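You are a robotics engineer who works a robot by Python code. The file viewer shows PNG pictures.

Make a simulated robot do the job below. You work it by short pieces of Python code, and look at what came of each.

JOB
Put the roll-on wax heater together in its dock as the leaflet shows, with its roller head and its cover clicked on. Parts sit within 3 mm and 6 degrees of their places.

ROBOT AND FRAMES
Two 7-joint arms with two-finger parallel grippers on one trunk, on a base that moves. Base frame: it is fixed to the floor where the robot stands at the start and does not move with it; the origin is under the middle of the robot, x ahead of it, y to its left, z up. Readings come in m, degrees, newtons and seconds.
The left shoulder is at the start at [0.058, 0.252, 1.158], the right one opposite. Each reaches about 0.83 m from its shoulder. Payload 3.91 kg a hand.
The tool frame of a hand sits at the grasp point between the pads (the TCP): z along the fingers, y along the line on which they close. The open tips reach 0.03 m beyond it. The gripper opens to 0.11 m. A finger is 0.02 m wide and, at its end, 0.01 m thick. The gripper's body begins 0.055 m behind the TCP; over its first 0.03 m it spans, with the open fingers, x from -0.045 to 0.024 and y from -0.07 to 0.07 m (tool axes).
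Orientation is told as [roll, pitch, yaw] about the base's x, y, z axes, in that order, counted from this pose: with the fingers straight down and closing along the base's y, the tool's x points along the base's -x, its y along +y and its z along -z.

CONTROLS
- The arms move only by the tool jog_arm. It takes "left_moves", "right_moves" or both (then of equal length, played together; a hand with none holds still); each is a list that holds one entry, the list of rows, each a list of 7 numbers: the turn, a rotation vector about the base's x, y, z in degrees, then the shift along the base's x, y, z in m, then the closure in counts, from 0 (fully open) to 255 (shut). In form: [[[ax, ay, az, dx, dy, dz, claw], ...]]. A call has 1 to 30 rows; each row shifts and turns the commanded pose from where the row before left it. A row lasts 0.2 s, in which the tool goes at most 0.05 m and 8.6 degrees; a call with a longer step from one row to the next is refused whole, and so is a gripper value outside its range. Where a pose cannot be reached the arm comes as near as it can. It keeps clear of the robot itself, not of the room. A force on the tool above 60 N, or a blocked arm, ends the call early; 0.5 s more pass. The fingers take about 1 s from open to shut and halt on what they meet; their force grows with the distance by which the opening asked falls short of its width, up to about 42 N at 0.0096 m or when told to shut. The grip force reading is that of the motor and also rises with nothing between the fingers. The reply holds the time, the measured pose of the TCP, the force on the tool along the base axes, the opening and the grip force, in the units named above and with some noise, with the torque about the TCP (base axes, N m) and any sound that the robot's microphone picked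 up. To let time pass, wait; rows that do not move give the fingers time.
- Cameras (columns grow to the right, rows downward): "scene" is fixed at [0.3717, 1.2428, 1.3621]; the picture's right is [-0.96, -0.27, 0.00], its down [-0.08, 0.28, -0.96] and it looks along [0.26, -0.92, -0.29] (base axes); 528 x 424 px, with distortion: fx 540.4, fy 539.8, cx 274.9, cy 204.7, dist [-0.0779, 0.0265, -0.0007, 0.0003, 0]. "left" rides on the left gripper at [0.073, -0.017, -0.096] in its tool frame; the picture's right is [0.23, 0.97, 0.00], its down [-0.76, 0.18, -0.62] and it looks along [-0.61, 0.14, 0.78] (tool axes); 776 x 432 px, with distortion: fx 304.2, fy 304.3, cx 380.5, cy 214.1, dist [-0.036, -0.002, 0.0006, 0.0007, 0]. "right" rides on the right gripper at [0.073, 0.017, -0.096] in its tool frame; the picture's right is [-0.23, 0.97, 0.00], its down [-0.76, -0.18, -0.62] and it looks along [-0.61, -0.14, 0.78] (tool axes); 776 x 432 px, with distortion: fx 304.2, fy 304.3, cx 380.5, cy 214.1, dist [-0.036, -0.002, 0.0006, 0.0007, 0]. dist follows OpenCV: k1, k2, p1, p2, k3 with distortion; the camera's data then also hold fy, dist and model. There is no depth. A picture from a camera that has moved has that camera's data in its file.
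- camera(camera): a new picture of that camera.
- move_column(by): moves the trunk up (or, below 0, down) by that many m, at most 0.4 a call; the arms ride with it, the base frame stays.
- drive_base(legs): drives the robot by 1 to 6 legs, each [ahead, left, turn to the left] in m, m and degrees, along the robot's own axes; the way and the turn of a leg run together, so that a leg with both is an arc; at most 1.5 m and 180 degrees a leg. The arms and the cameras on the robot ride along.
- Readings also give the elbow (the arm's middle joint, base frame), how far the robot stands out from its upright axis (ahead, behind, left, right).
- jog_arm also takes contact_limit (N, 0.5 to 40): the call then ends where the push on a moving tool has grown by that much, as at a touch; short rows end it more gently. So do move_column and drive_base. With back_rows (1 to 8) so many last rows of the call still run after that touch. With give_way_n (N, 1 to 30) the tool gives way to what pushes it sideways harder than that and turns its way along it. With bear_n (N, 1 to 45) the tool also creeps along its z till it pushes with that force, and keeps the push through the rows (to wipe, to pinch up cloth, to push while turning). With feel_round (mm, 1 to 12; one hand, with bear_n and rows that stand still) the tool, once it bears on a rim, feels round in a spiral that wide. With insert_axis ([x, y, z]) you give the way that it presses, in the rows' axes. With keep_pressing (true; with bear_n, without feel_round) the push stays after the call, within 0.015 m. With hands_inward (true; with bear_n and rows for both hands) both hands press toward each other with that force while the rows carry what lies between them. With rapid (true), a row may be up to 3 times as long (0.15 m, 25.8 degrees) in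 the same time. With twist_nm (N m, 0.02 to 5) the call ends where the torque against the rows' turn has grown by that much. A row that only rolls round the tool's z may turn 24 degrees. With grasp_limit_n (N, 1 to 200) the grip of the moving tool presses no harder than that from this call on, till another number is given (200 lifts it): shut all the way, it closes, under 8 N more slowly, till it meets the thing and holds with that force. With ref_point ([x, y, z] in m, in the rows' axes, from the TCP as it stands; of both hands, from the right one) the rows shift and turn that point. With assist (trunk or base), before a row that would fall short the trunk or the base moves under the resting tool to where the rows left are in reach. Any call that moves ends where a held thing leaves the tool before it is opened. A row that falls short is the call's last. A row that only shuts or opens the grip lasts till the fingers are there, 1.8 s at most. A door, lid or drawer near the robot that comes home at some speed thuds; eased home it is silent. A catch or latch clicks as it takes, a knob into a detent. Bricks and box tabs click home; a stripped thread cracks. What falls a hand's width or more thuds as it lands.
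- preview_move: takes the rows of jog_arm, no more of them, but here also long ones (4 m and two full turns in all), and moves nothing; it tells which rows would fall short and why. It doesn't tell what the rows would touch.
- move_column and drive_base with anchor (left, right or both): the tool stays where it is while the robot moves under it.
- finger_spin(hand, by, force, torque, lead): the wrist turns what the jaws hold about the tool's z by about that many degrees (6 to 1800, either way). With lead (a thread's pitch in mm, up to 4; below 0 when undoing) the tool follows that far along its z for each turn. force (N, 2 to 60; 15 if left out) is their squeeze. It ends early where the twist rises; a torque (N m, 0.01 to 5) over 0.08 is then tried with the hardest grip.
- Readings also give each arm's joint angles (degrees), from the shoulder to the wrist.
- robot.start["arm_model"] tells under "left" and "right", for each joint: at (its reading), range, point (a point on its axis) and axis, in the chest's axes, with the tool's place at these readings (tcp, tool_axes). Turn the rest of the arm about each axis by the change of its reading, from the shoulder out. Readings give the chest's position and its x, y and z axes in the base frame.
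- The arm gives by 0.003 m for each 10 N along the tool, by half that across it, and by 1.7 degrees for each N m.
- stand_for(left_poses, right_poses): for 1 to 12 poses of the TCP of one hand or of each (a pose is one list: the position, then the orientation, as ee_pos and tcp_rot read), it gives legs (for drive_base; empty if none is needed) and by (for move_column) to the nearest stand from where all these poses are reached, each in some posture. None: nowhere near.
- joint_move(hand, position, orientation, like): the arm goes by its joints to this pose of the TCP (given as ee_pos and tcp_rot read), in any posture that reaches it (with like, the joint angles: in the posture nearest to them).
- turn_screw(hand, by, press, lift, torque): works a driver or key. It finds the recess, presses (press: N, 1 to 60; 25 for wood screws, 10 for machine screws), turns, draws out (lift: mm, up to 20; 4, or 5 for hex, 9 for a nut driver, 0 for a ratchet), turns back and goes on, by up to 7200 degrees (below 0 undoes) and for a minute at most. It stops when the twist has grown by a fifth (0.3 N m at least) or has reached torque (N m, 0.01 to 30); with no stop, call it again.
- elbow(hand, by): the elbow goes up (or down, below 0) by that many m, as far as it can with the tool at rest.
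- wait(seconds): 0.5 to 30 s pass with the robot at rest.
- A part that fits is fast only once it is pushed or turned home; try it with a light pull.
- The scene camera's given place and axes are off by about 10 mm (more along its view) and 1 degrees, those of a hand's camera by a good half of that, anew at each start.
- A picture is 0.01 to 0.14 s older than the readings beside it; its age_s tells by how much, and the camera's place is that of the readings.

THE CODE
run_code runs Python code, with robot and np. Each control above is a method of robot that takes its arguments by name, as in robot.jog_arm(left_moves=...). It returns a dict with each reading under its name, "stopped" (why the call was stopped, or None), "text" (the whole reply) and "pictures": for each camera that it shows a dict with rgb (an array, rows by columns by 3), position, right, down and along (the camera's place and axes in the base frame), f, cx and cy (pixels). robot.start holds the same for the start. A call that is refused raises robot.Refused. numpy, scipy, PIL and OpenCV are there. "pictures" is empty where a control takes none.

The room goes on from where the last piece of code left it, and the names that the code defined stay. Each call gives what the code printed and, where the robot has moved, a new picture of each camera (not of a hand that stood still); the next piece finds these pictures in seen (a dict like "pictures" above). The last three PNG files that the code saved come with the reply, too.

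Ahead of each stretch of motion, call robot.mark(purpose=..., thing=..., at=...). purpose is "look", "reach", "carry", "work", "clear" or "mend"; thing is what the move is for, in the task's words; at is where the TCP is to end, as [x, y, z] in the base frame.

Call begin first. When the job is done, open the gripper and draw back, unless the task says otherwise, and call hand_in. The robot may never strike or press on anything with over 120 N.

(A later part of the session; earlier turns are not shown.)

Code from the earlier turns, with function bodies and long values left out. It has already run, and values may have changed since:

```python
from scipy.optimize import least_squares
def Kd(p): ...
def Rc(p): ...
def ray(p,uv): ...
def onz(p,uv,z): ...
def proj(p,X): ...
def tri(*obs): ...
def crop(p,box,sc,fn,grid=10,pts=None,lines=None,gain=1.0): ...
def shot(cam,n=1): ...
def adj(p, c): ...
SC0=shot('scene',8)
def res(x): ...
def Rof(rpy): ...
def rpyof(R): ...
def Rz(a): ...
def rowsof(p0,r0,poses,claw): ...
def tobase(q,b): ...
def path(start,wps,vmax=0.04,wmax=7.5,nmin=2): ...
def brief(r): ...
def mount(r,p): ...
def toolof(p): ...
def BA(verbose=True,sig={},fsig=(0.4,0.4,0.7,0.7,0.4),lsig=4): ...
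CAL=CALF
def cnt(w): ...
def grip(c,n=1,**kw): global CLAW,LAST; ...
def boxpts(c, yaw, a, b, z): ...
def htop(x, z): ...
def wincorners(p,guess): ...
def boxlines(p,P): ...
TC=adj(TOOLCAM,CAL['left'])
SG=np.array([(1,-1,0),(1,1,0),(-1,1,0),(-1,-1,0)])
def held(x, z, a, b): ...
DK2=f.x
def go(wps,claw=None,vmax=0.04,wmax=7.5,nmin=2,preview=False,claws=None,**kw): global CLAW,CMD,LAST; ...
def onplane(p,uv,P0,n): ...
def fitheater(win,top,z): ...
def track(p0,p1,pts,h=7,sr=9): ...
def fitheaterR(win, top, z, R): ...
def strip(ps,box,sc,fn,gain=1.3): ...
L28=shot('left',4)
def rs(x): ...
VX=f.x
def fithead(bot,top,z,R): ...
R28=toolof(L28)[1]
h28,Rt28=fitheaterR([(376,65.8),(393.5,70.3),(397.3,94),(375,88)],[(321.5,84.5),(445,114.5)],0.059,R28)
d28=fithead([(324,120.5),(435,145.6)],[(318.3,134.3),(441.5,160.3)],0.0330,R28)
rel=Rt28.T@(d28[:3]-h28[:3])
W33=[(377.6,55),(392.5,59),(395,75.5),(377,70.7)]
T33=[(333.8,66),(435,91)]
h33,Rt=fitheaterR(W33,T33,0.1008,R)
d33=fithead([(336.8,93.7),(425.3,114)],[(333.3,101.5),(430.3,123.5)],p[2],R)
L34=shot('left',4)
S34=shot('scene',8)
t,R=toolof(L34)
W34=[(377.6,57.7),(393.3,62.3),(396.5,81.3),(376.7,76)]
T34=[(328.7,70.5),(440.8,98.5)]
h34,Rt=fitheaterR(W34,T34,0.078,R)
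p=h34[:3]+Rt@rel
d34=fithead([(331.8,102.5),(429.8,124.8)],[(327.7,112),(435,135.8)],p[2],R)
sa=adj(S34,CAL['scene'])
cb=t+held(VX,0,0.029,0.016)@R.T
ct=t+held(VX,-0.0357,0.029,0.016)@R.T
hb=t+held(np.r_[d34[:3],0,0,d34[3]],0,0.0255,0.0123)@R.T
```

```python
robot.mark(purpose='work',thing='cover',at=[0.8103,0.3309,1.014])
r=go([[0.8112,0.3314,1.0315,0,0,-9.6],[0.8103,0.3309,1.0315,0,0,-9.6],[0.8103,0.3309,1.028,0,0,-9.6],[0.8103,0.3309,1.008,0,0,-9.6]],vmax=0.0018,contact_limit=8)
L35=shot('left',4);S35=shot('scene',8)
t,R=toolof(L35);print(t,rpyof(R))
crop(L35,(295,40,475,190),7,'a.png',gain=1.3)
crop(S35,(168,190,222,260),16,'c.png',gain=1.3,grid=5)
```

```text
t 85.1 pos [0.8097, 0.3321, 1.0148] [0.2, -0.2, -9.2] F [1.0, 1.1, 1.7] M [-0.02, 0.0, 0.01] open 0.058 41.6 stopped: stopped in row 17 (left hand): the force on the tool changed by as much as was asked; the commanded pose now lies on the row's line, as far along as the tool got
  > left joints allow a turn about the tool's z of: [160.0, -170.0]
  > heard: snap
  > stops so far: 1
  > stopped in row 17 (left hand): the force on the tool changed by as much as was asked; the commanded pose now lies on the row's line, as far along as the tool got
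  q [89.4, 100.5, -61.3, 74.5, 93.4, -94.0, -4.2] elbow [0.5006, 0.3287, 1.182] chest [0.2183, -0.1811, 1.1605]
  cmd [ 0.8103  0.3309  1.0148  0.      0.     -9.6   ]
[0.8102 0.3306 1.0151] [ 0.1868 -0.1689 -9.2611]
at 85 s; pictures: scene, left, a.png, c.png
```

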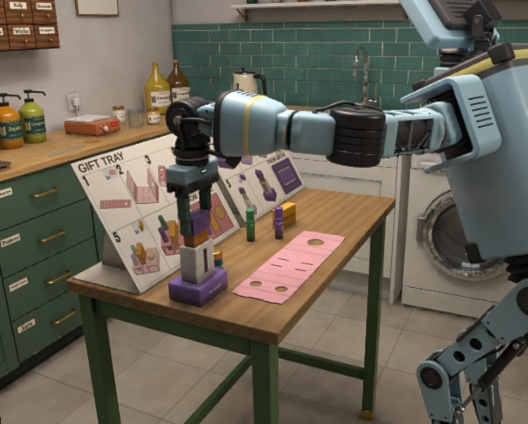

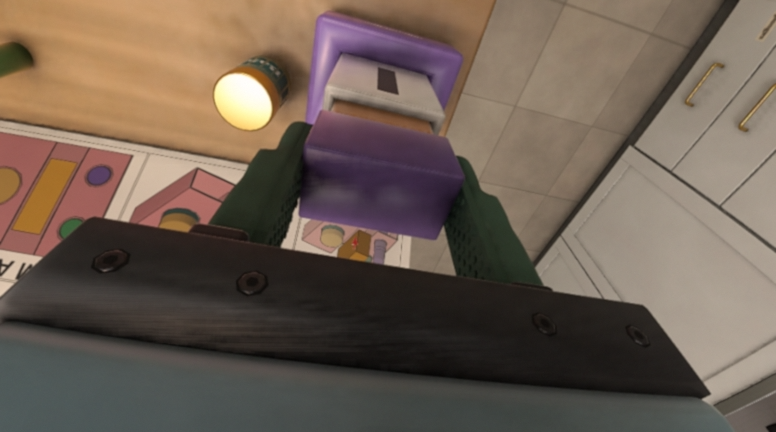

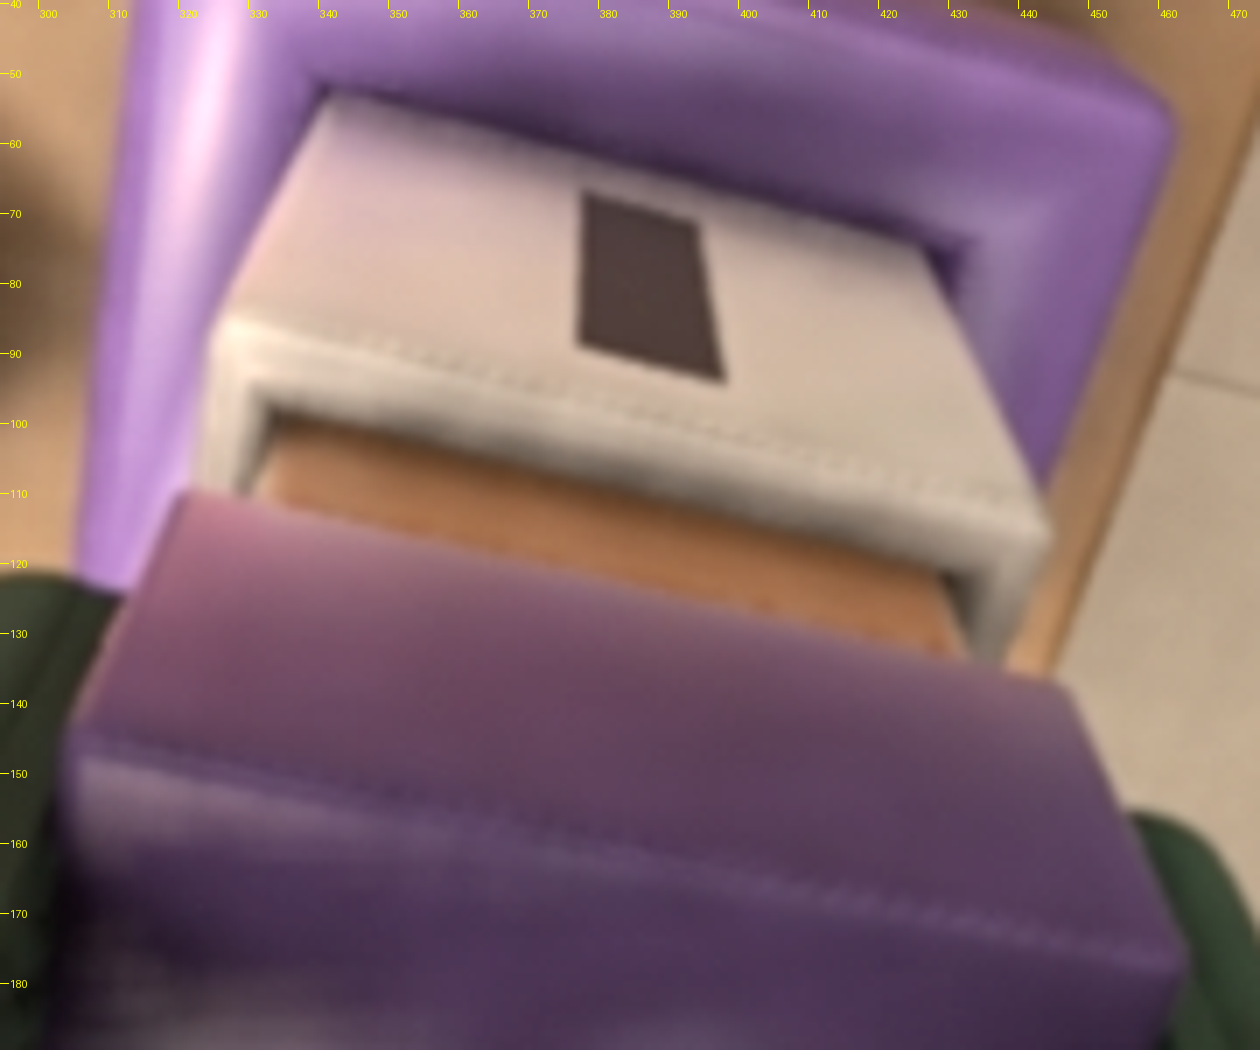

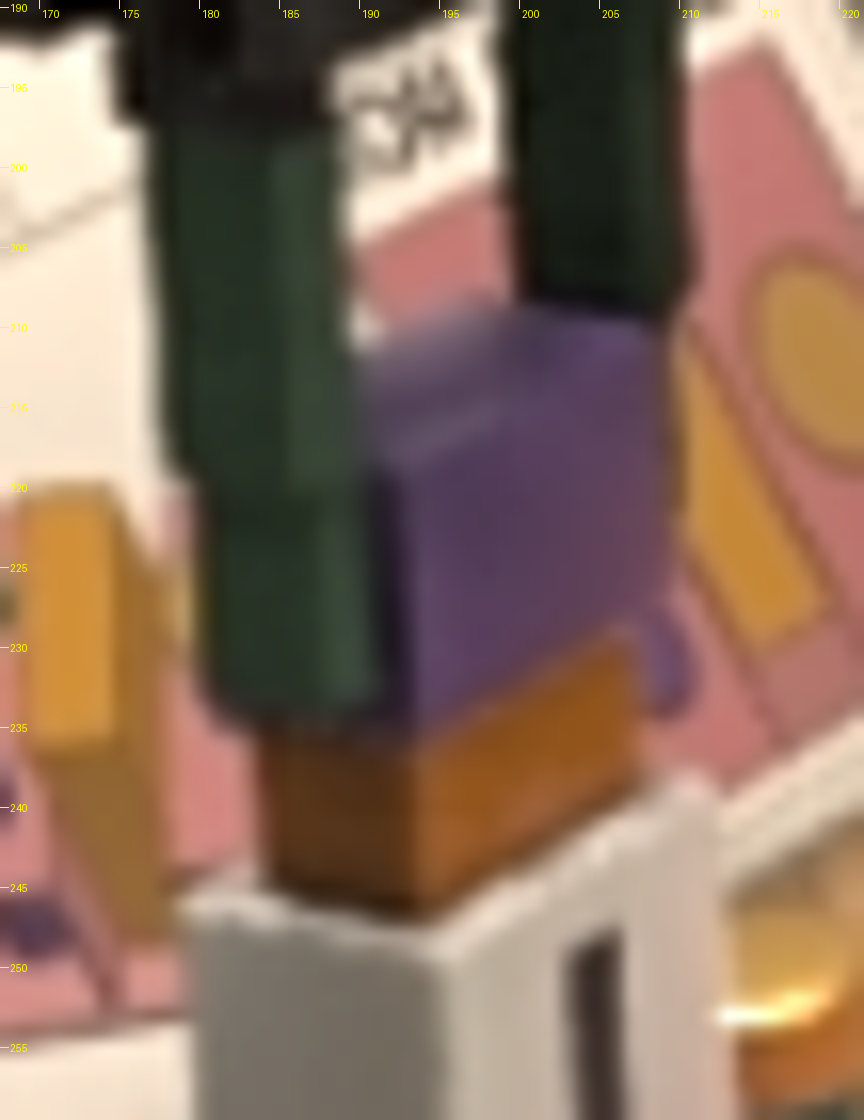

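```python
robot.mark(purpose='work',thing='cover',at=[0.8106,0.3306,1.022])
r=go([[0.8106,0.3306,1.023,0,0,-9.7]],vmax=0.002,contact_limit=5)
L36=shot('left',4);S36=shot('scene',8)
strip([S35,S36],(170,200,220,262),14,'c.png')
strip([L35,L36],(310,50,460,150),5,'a.png')
```

```text
t 86.7 pos [0.8115, 0.331, 1.022] [0.2, 0.3, -9.4] F [-0.3, 1.4, -1.3] M [0.09, 0.02, -0.03] open 0.058 42.0 stopped: None
  > left joints allow a turn about the tool's z of: [160.0, -170.0]
  > stops so far: 1
  q [89.6, 99.6, -59.5, 73.6, 92.3, -96.3, -4.4] elbow [0.5038, 0.3268, 1.1774] chest [0.2185, -0.1808, 1.1605]
  cmd [ 0.8106  0.3306  1.023   0.      0.     -9.7   ]
at 87 s; pictures: scene, left, c.png, a.png
```

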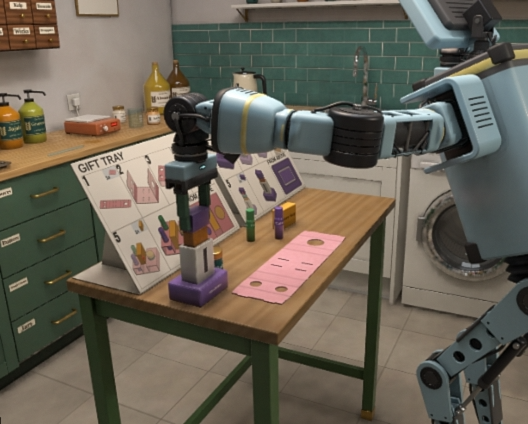

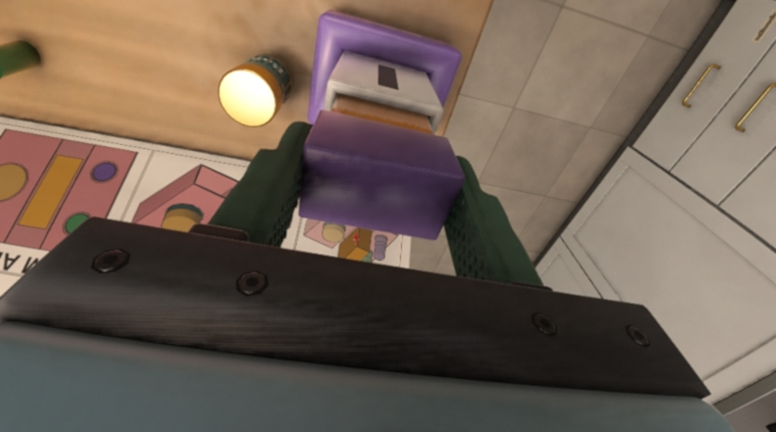

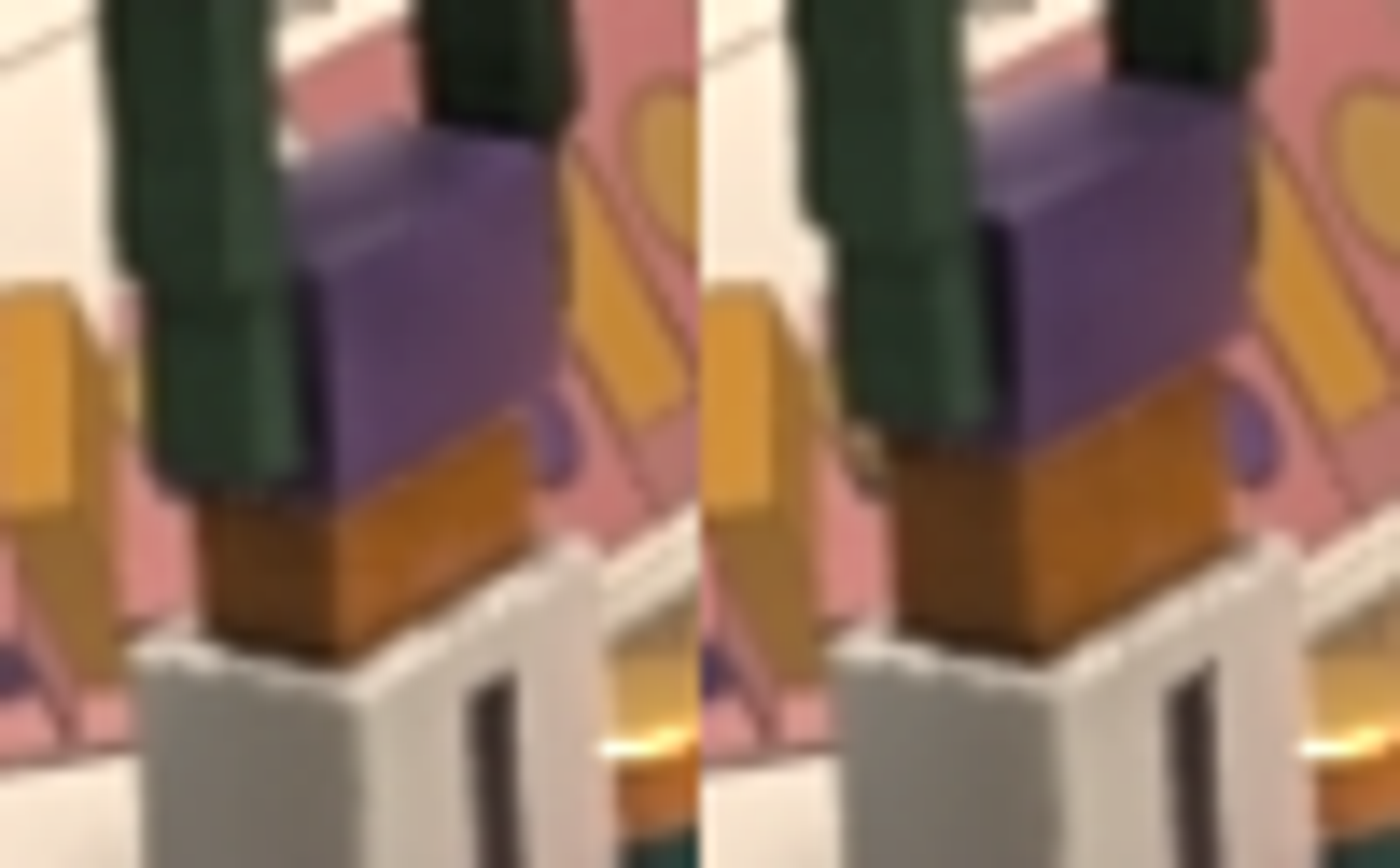

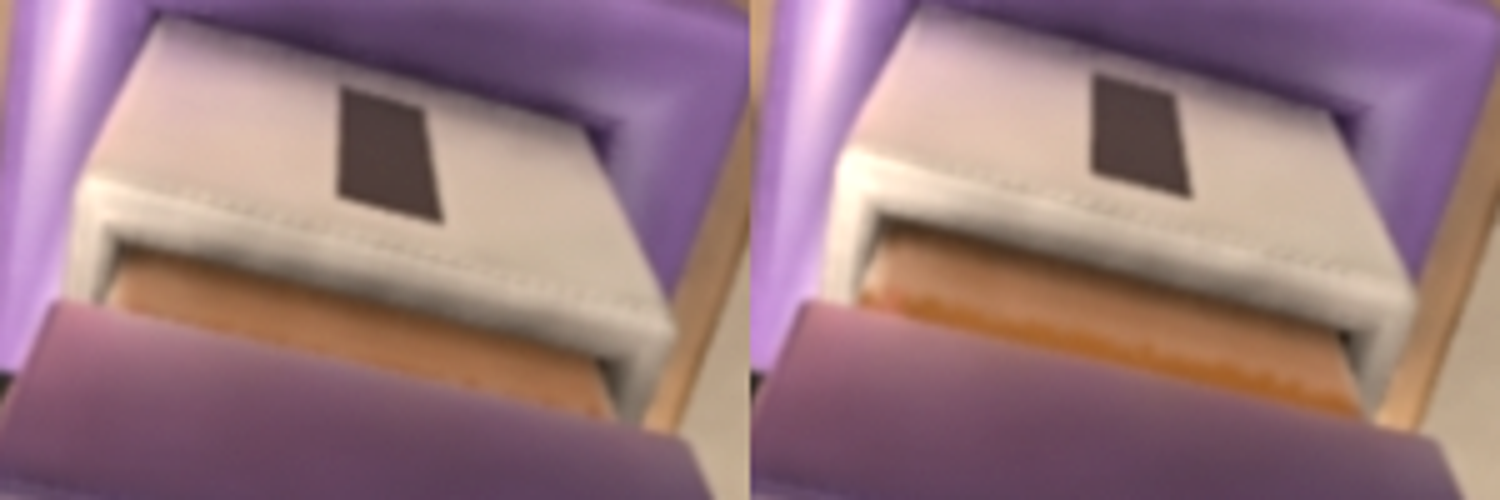

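```python
robot.mark(purpose='work',thing='cover',at=[0.8103,0.3308,1.014])
r=go([[0.8103,0.3308,1.003,0,0,-9.8]],vmax=0.002,contact_limit=20)
S37=shot('scene',6)
robot.mark(purpose='clear',thing='cover',at=[0.8103,0.3308,1.014])
grip(cnt(0.085))
L38=shot('left',4);S38=shot('scene',8)
strip([S35,S37,S38],(170,200,220,262),11,'c.png')
crop(L38,(270,0,500,250),5,'a.png',gain=1.3)
```

```text
t 89.7 pos [0.8111, 0.3312, 1.0131] [0.1, 0.0, -9.4] F [-0.3, 1.5, 3.3] M [0.08, -0.01, -0.02] open 0.058 42.0 stopped: stopped in row 12 (left hand): the force on the tool changed by as much as was asked; the commanded pose now lies on the row's line, as far along as the tool got
  > left joints allow a turn about the tool's z of: [160.0, -170.0]
  > stops so far: 1
  > stopped in row 12 (left hand): the force on the tool changed by as much as was asked; the commanded pose now lies on the row's line, as far along as the tool got
  q [88.7, 99.9, -60.4, 73.8, 93.2, -94.5, -4.5] elbow [0.5019, 0.328, 1.1791] chest [0.2179, -0.1813, 1.1605]
  cmd [ 0.8105  0.3307  1.0131  0.      0.     -9.7495]
t 90.2 pos [0.8096, 0.3302, 1.0125] [0.1, 0.0, -9.5] F [-0.3, -0.3, -0.3] M [0.04, 0.01, 0.02] open 0.0854 0.1 stopped: None
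  > left joints allow a turn about the tool's z of: [160.0, -170.0]
  > stops so far: 1
  q [88.6, 100.2, -60.7, 74.4, 93.5, -94.1, -4.1] elbow [0.5029, 0.3288, 1.1775] chest [0.2184, -0.1811, 1.1605]
at 90 s; pictures: scene, left, c.png, a.png
```

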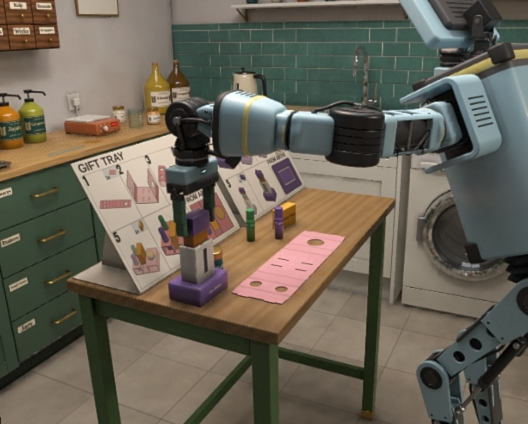

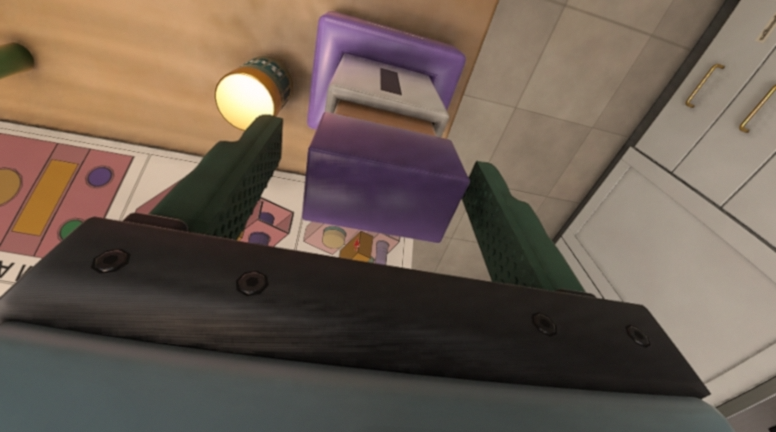

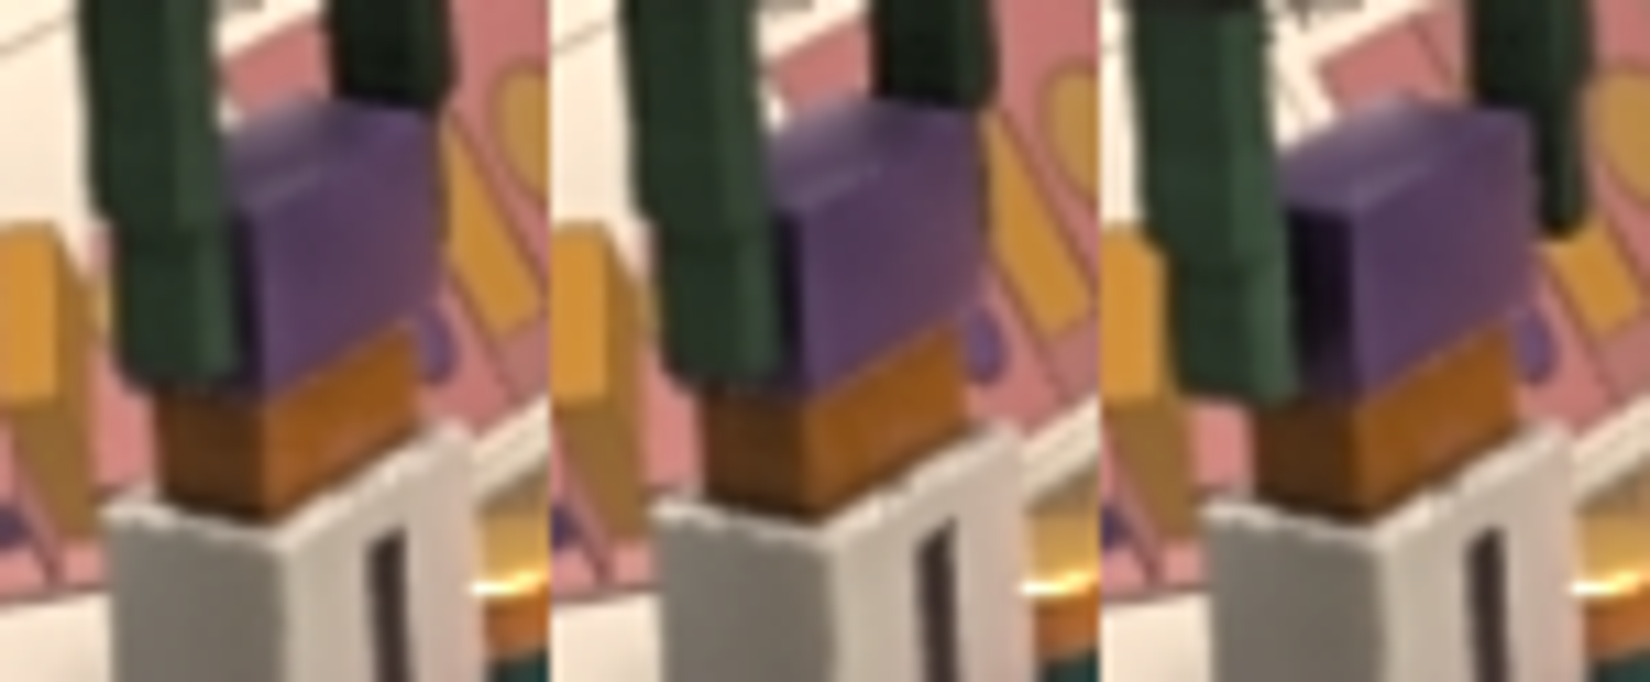

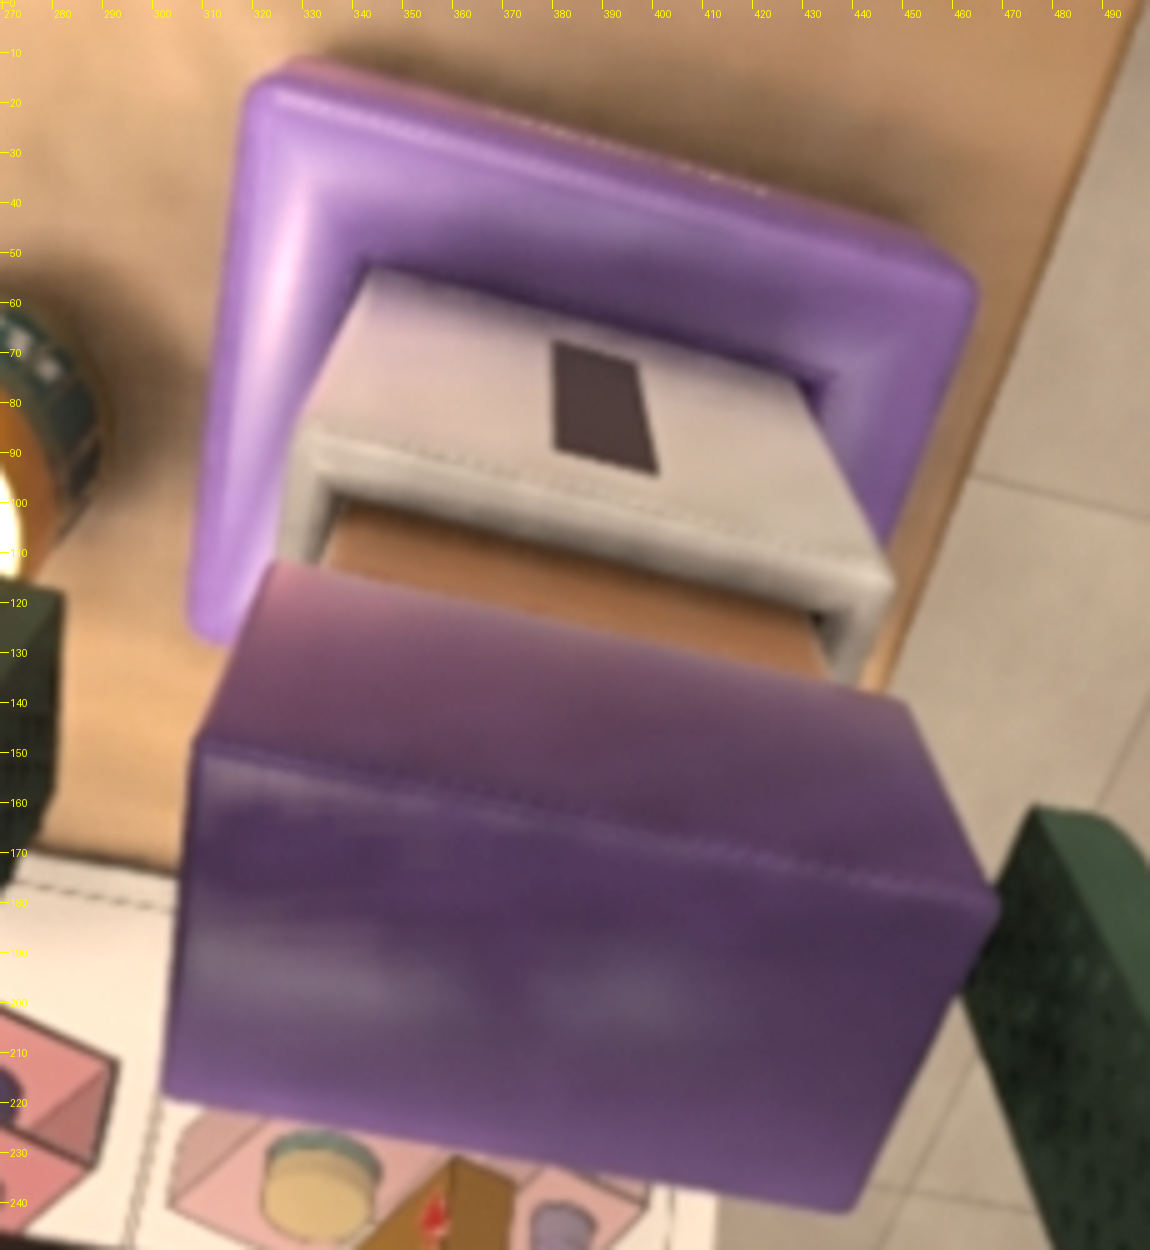

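```python
robot.mark(purpose='clear',thing='cover',at=[0.69,0.27,1.1])
go([[0.809,0.3305,1.06,0,0,-9.8],[0.77,0.315,1.095,0,0,-11],[0.69,0.27,1.1,0,0,-15]],claw=0,vmax=0.03)
L39=shot('left',6);S39=shot('scene',8)
crop(S39,(160,195,235,315),10,'c.png',gain=1.2,grid=5)
crop(L39,(330,100,620,300),5,'a.png',gain=1.2)
strip([SC0,S39],(150,150,400,320),3,'b.png',gain=1.1)
# cover against the dock, both from the same hand picture (before drawing back)
t,R=toolof(L38);c38=adj(L38,CAL['left'])
def rs(x):
    P=lambda z:np.array([x[0],x[1],z])+np.array([(-1,-1,0),(-1,1,0),(1,1,0),(1,-1,0)])*[0.016,0.029,0]@Rz(x[2]).T
    return np.r_[(proj(c38,P(x[3]+0.0357))-[(308,147),(469.7,180.5),(439.7,243),(301.5,219)]).ravel(),(proj(c38,P(x[3])[:2])-[(323.7,111.3),(451,140)]).ravel()]
f=least_squares(rs,[0.812,0.332,-10,0.978]);print('cover',f.x,f.fun.round(1))
h,_=fitheaterR([(380,67.3),(397,72),(401.5,95),(380,89.3)],[(328,85),(449,114.5)],0.061,R);print('heater',t+R@h[:3],rpyof(R)[2]-h[3])
print('dock corners',[onz(c38,u,0.879) for u in[(318.7,14),(467,55)]],'pocket',[onz(c38,u,0.879) for u in[(341.5,51.5),(435.5,75)]])
```

```text
t 92.5 pos [0.6892, 0.2691, 1.0986] [-0.1, -0.2, -14.7] F [0.3, 0.2, -0.7] M [-0.04, 0.0, -0.02] open 0.1102 0.1 stopped: None
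  > left joints allow a turn about the tool's z of: [180.0, -170.0]
  > stops so far: 1
  q [93.3, 119.2, -56.6, 106.6, 104.3, -100.4, 6.8] elbow [0.3995, 0.354, 1.2252] chest [0.2156, -0.1813, 1.167]
  cmd [  0.69   0.27   1.1    0.     0.   -15.  ]
cover [ 0.8126  0.3319 -9.2351  0.9774] [ 0.4  0.3 -0.3  0.  -0.4  0.3  0.   0.5  0.2 -0.5  0.1 -0.8]
heater in tool [-0.0012  0.0018  0.0611  0.484 ] [ 0.2 -0.6  0.4 -0.4 -0.2  0.2 -0.2  0.   0.1  0.1 -0.2  0.3  0. ]
heater [0.8124 0.3322 0.9517] -9.830332288930054
dock corners [array([0.7647, 0.2891, 0.879 ]), array([0.782 , 0.3889, 0.879 ])] pocket [array([0.7857, 0.3035, 0.879 ]), array([0.7964, 0.3696, 0.879 ])]
at 92 s; pictures: scene, left, c.png, a.png, b.png
```

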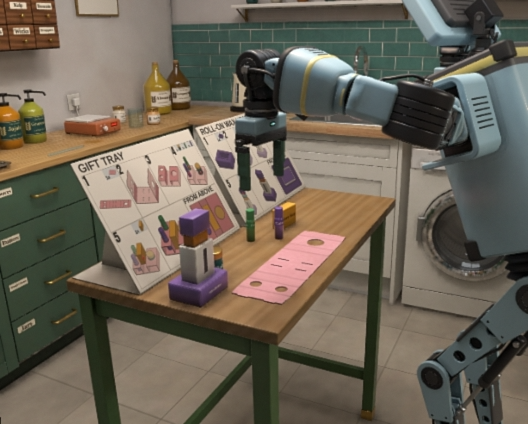

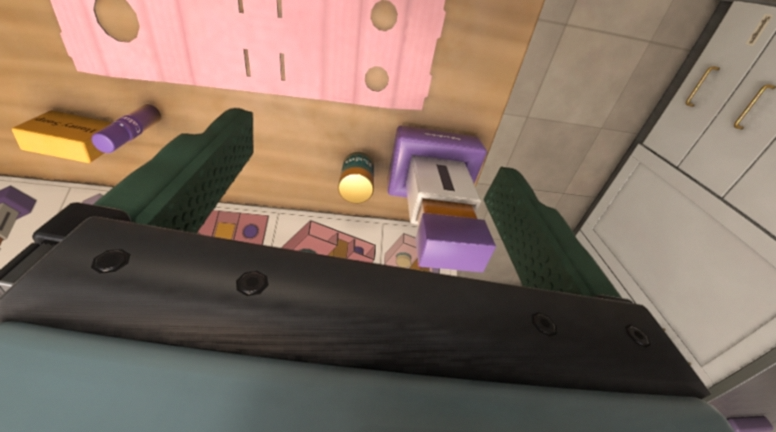

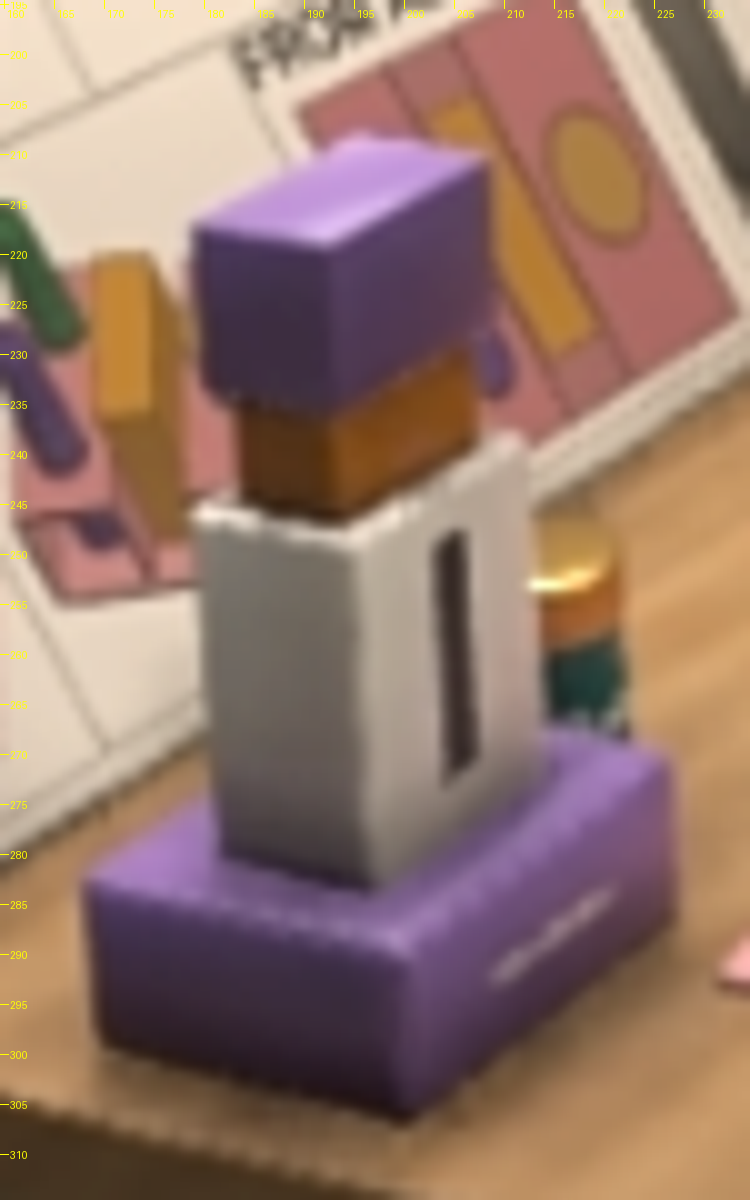

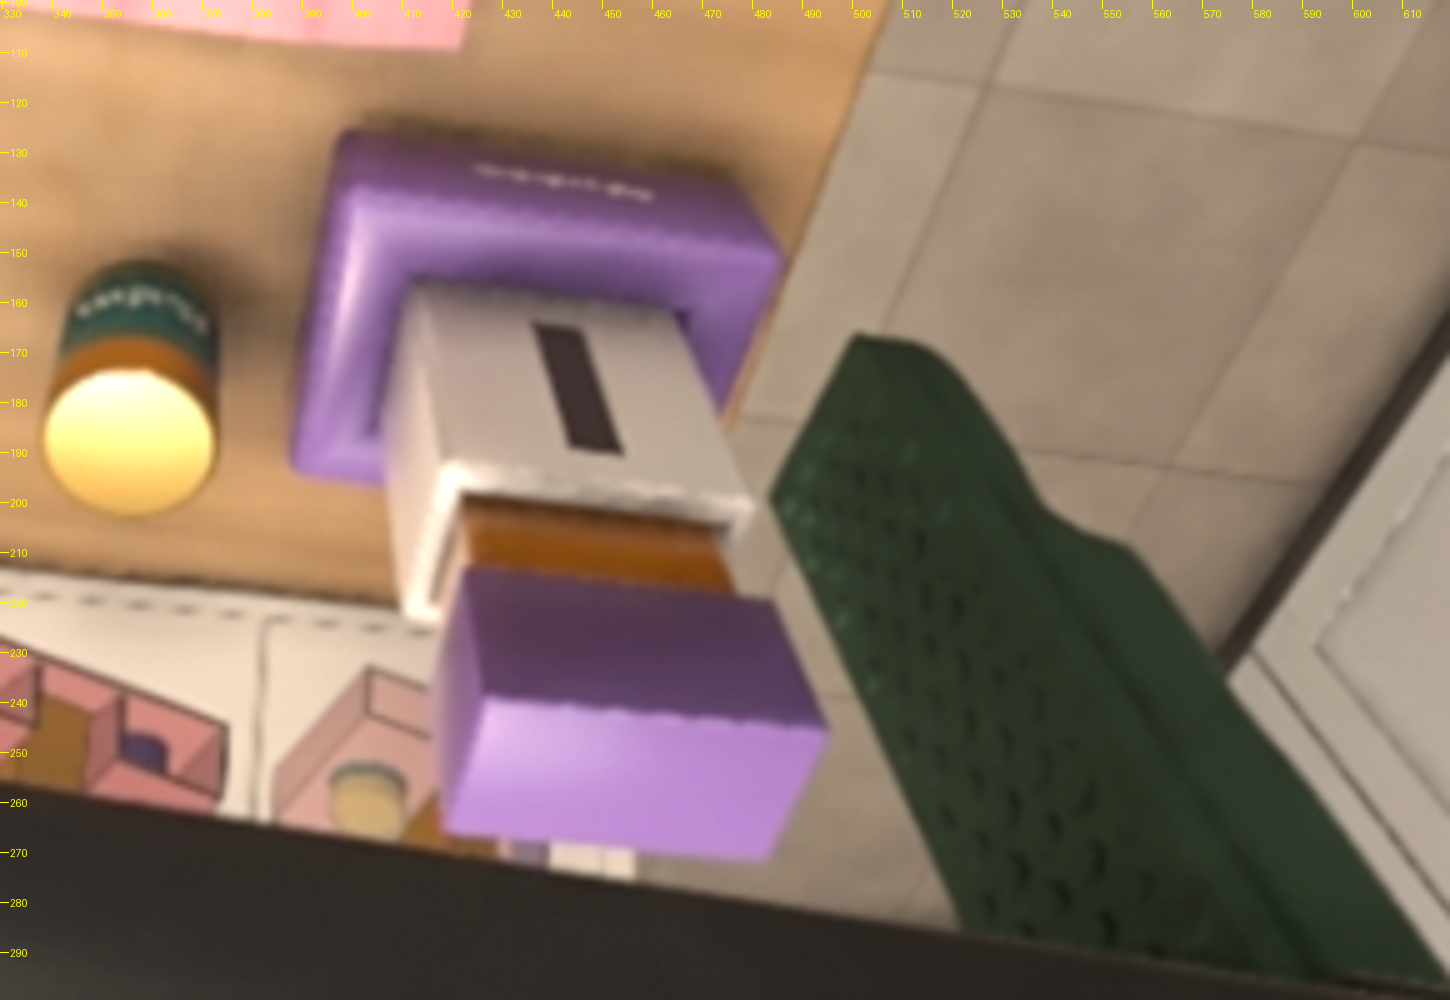

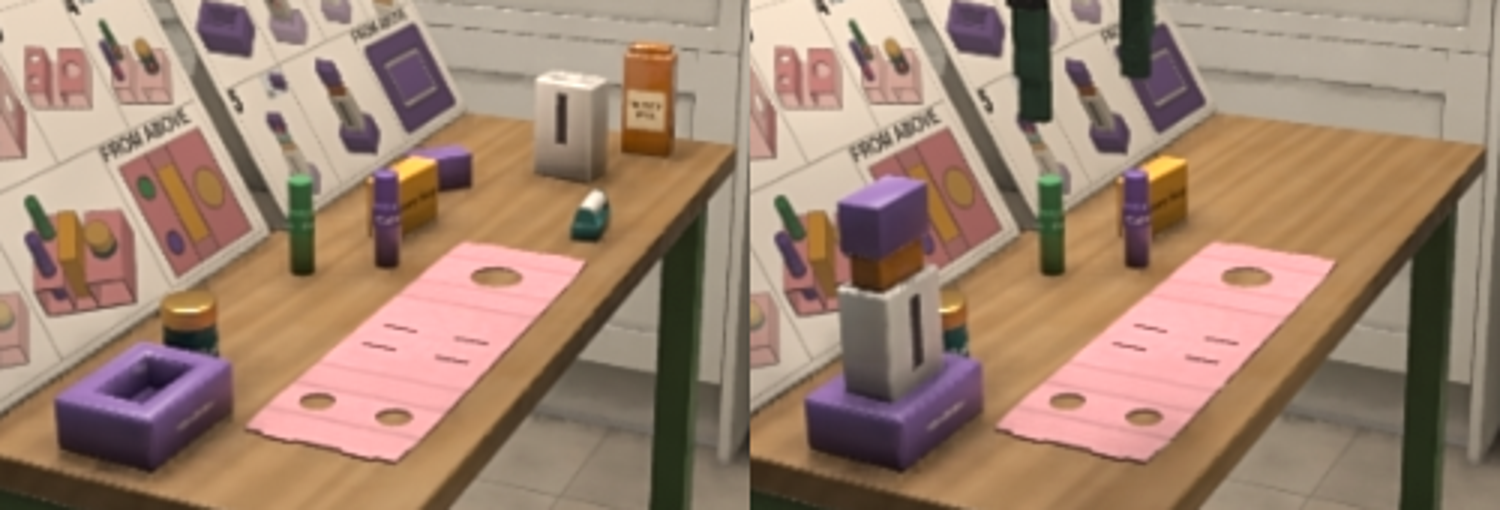

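Request:
hand_in()

```text
Handed in.
```

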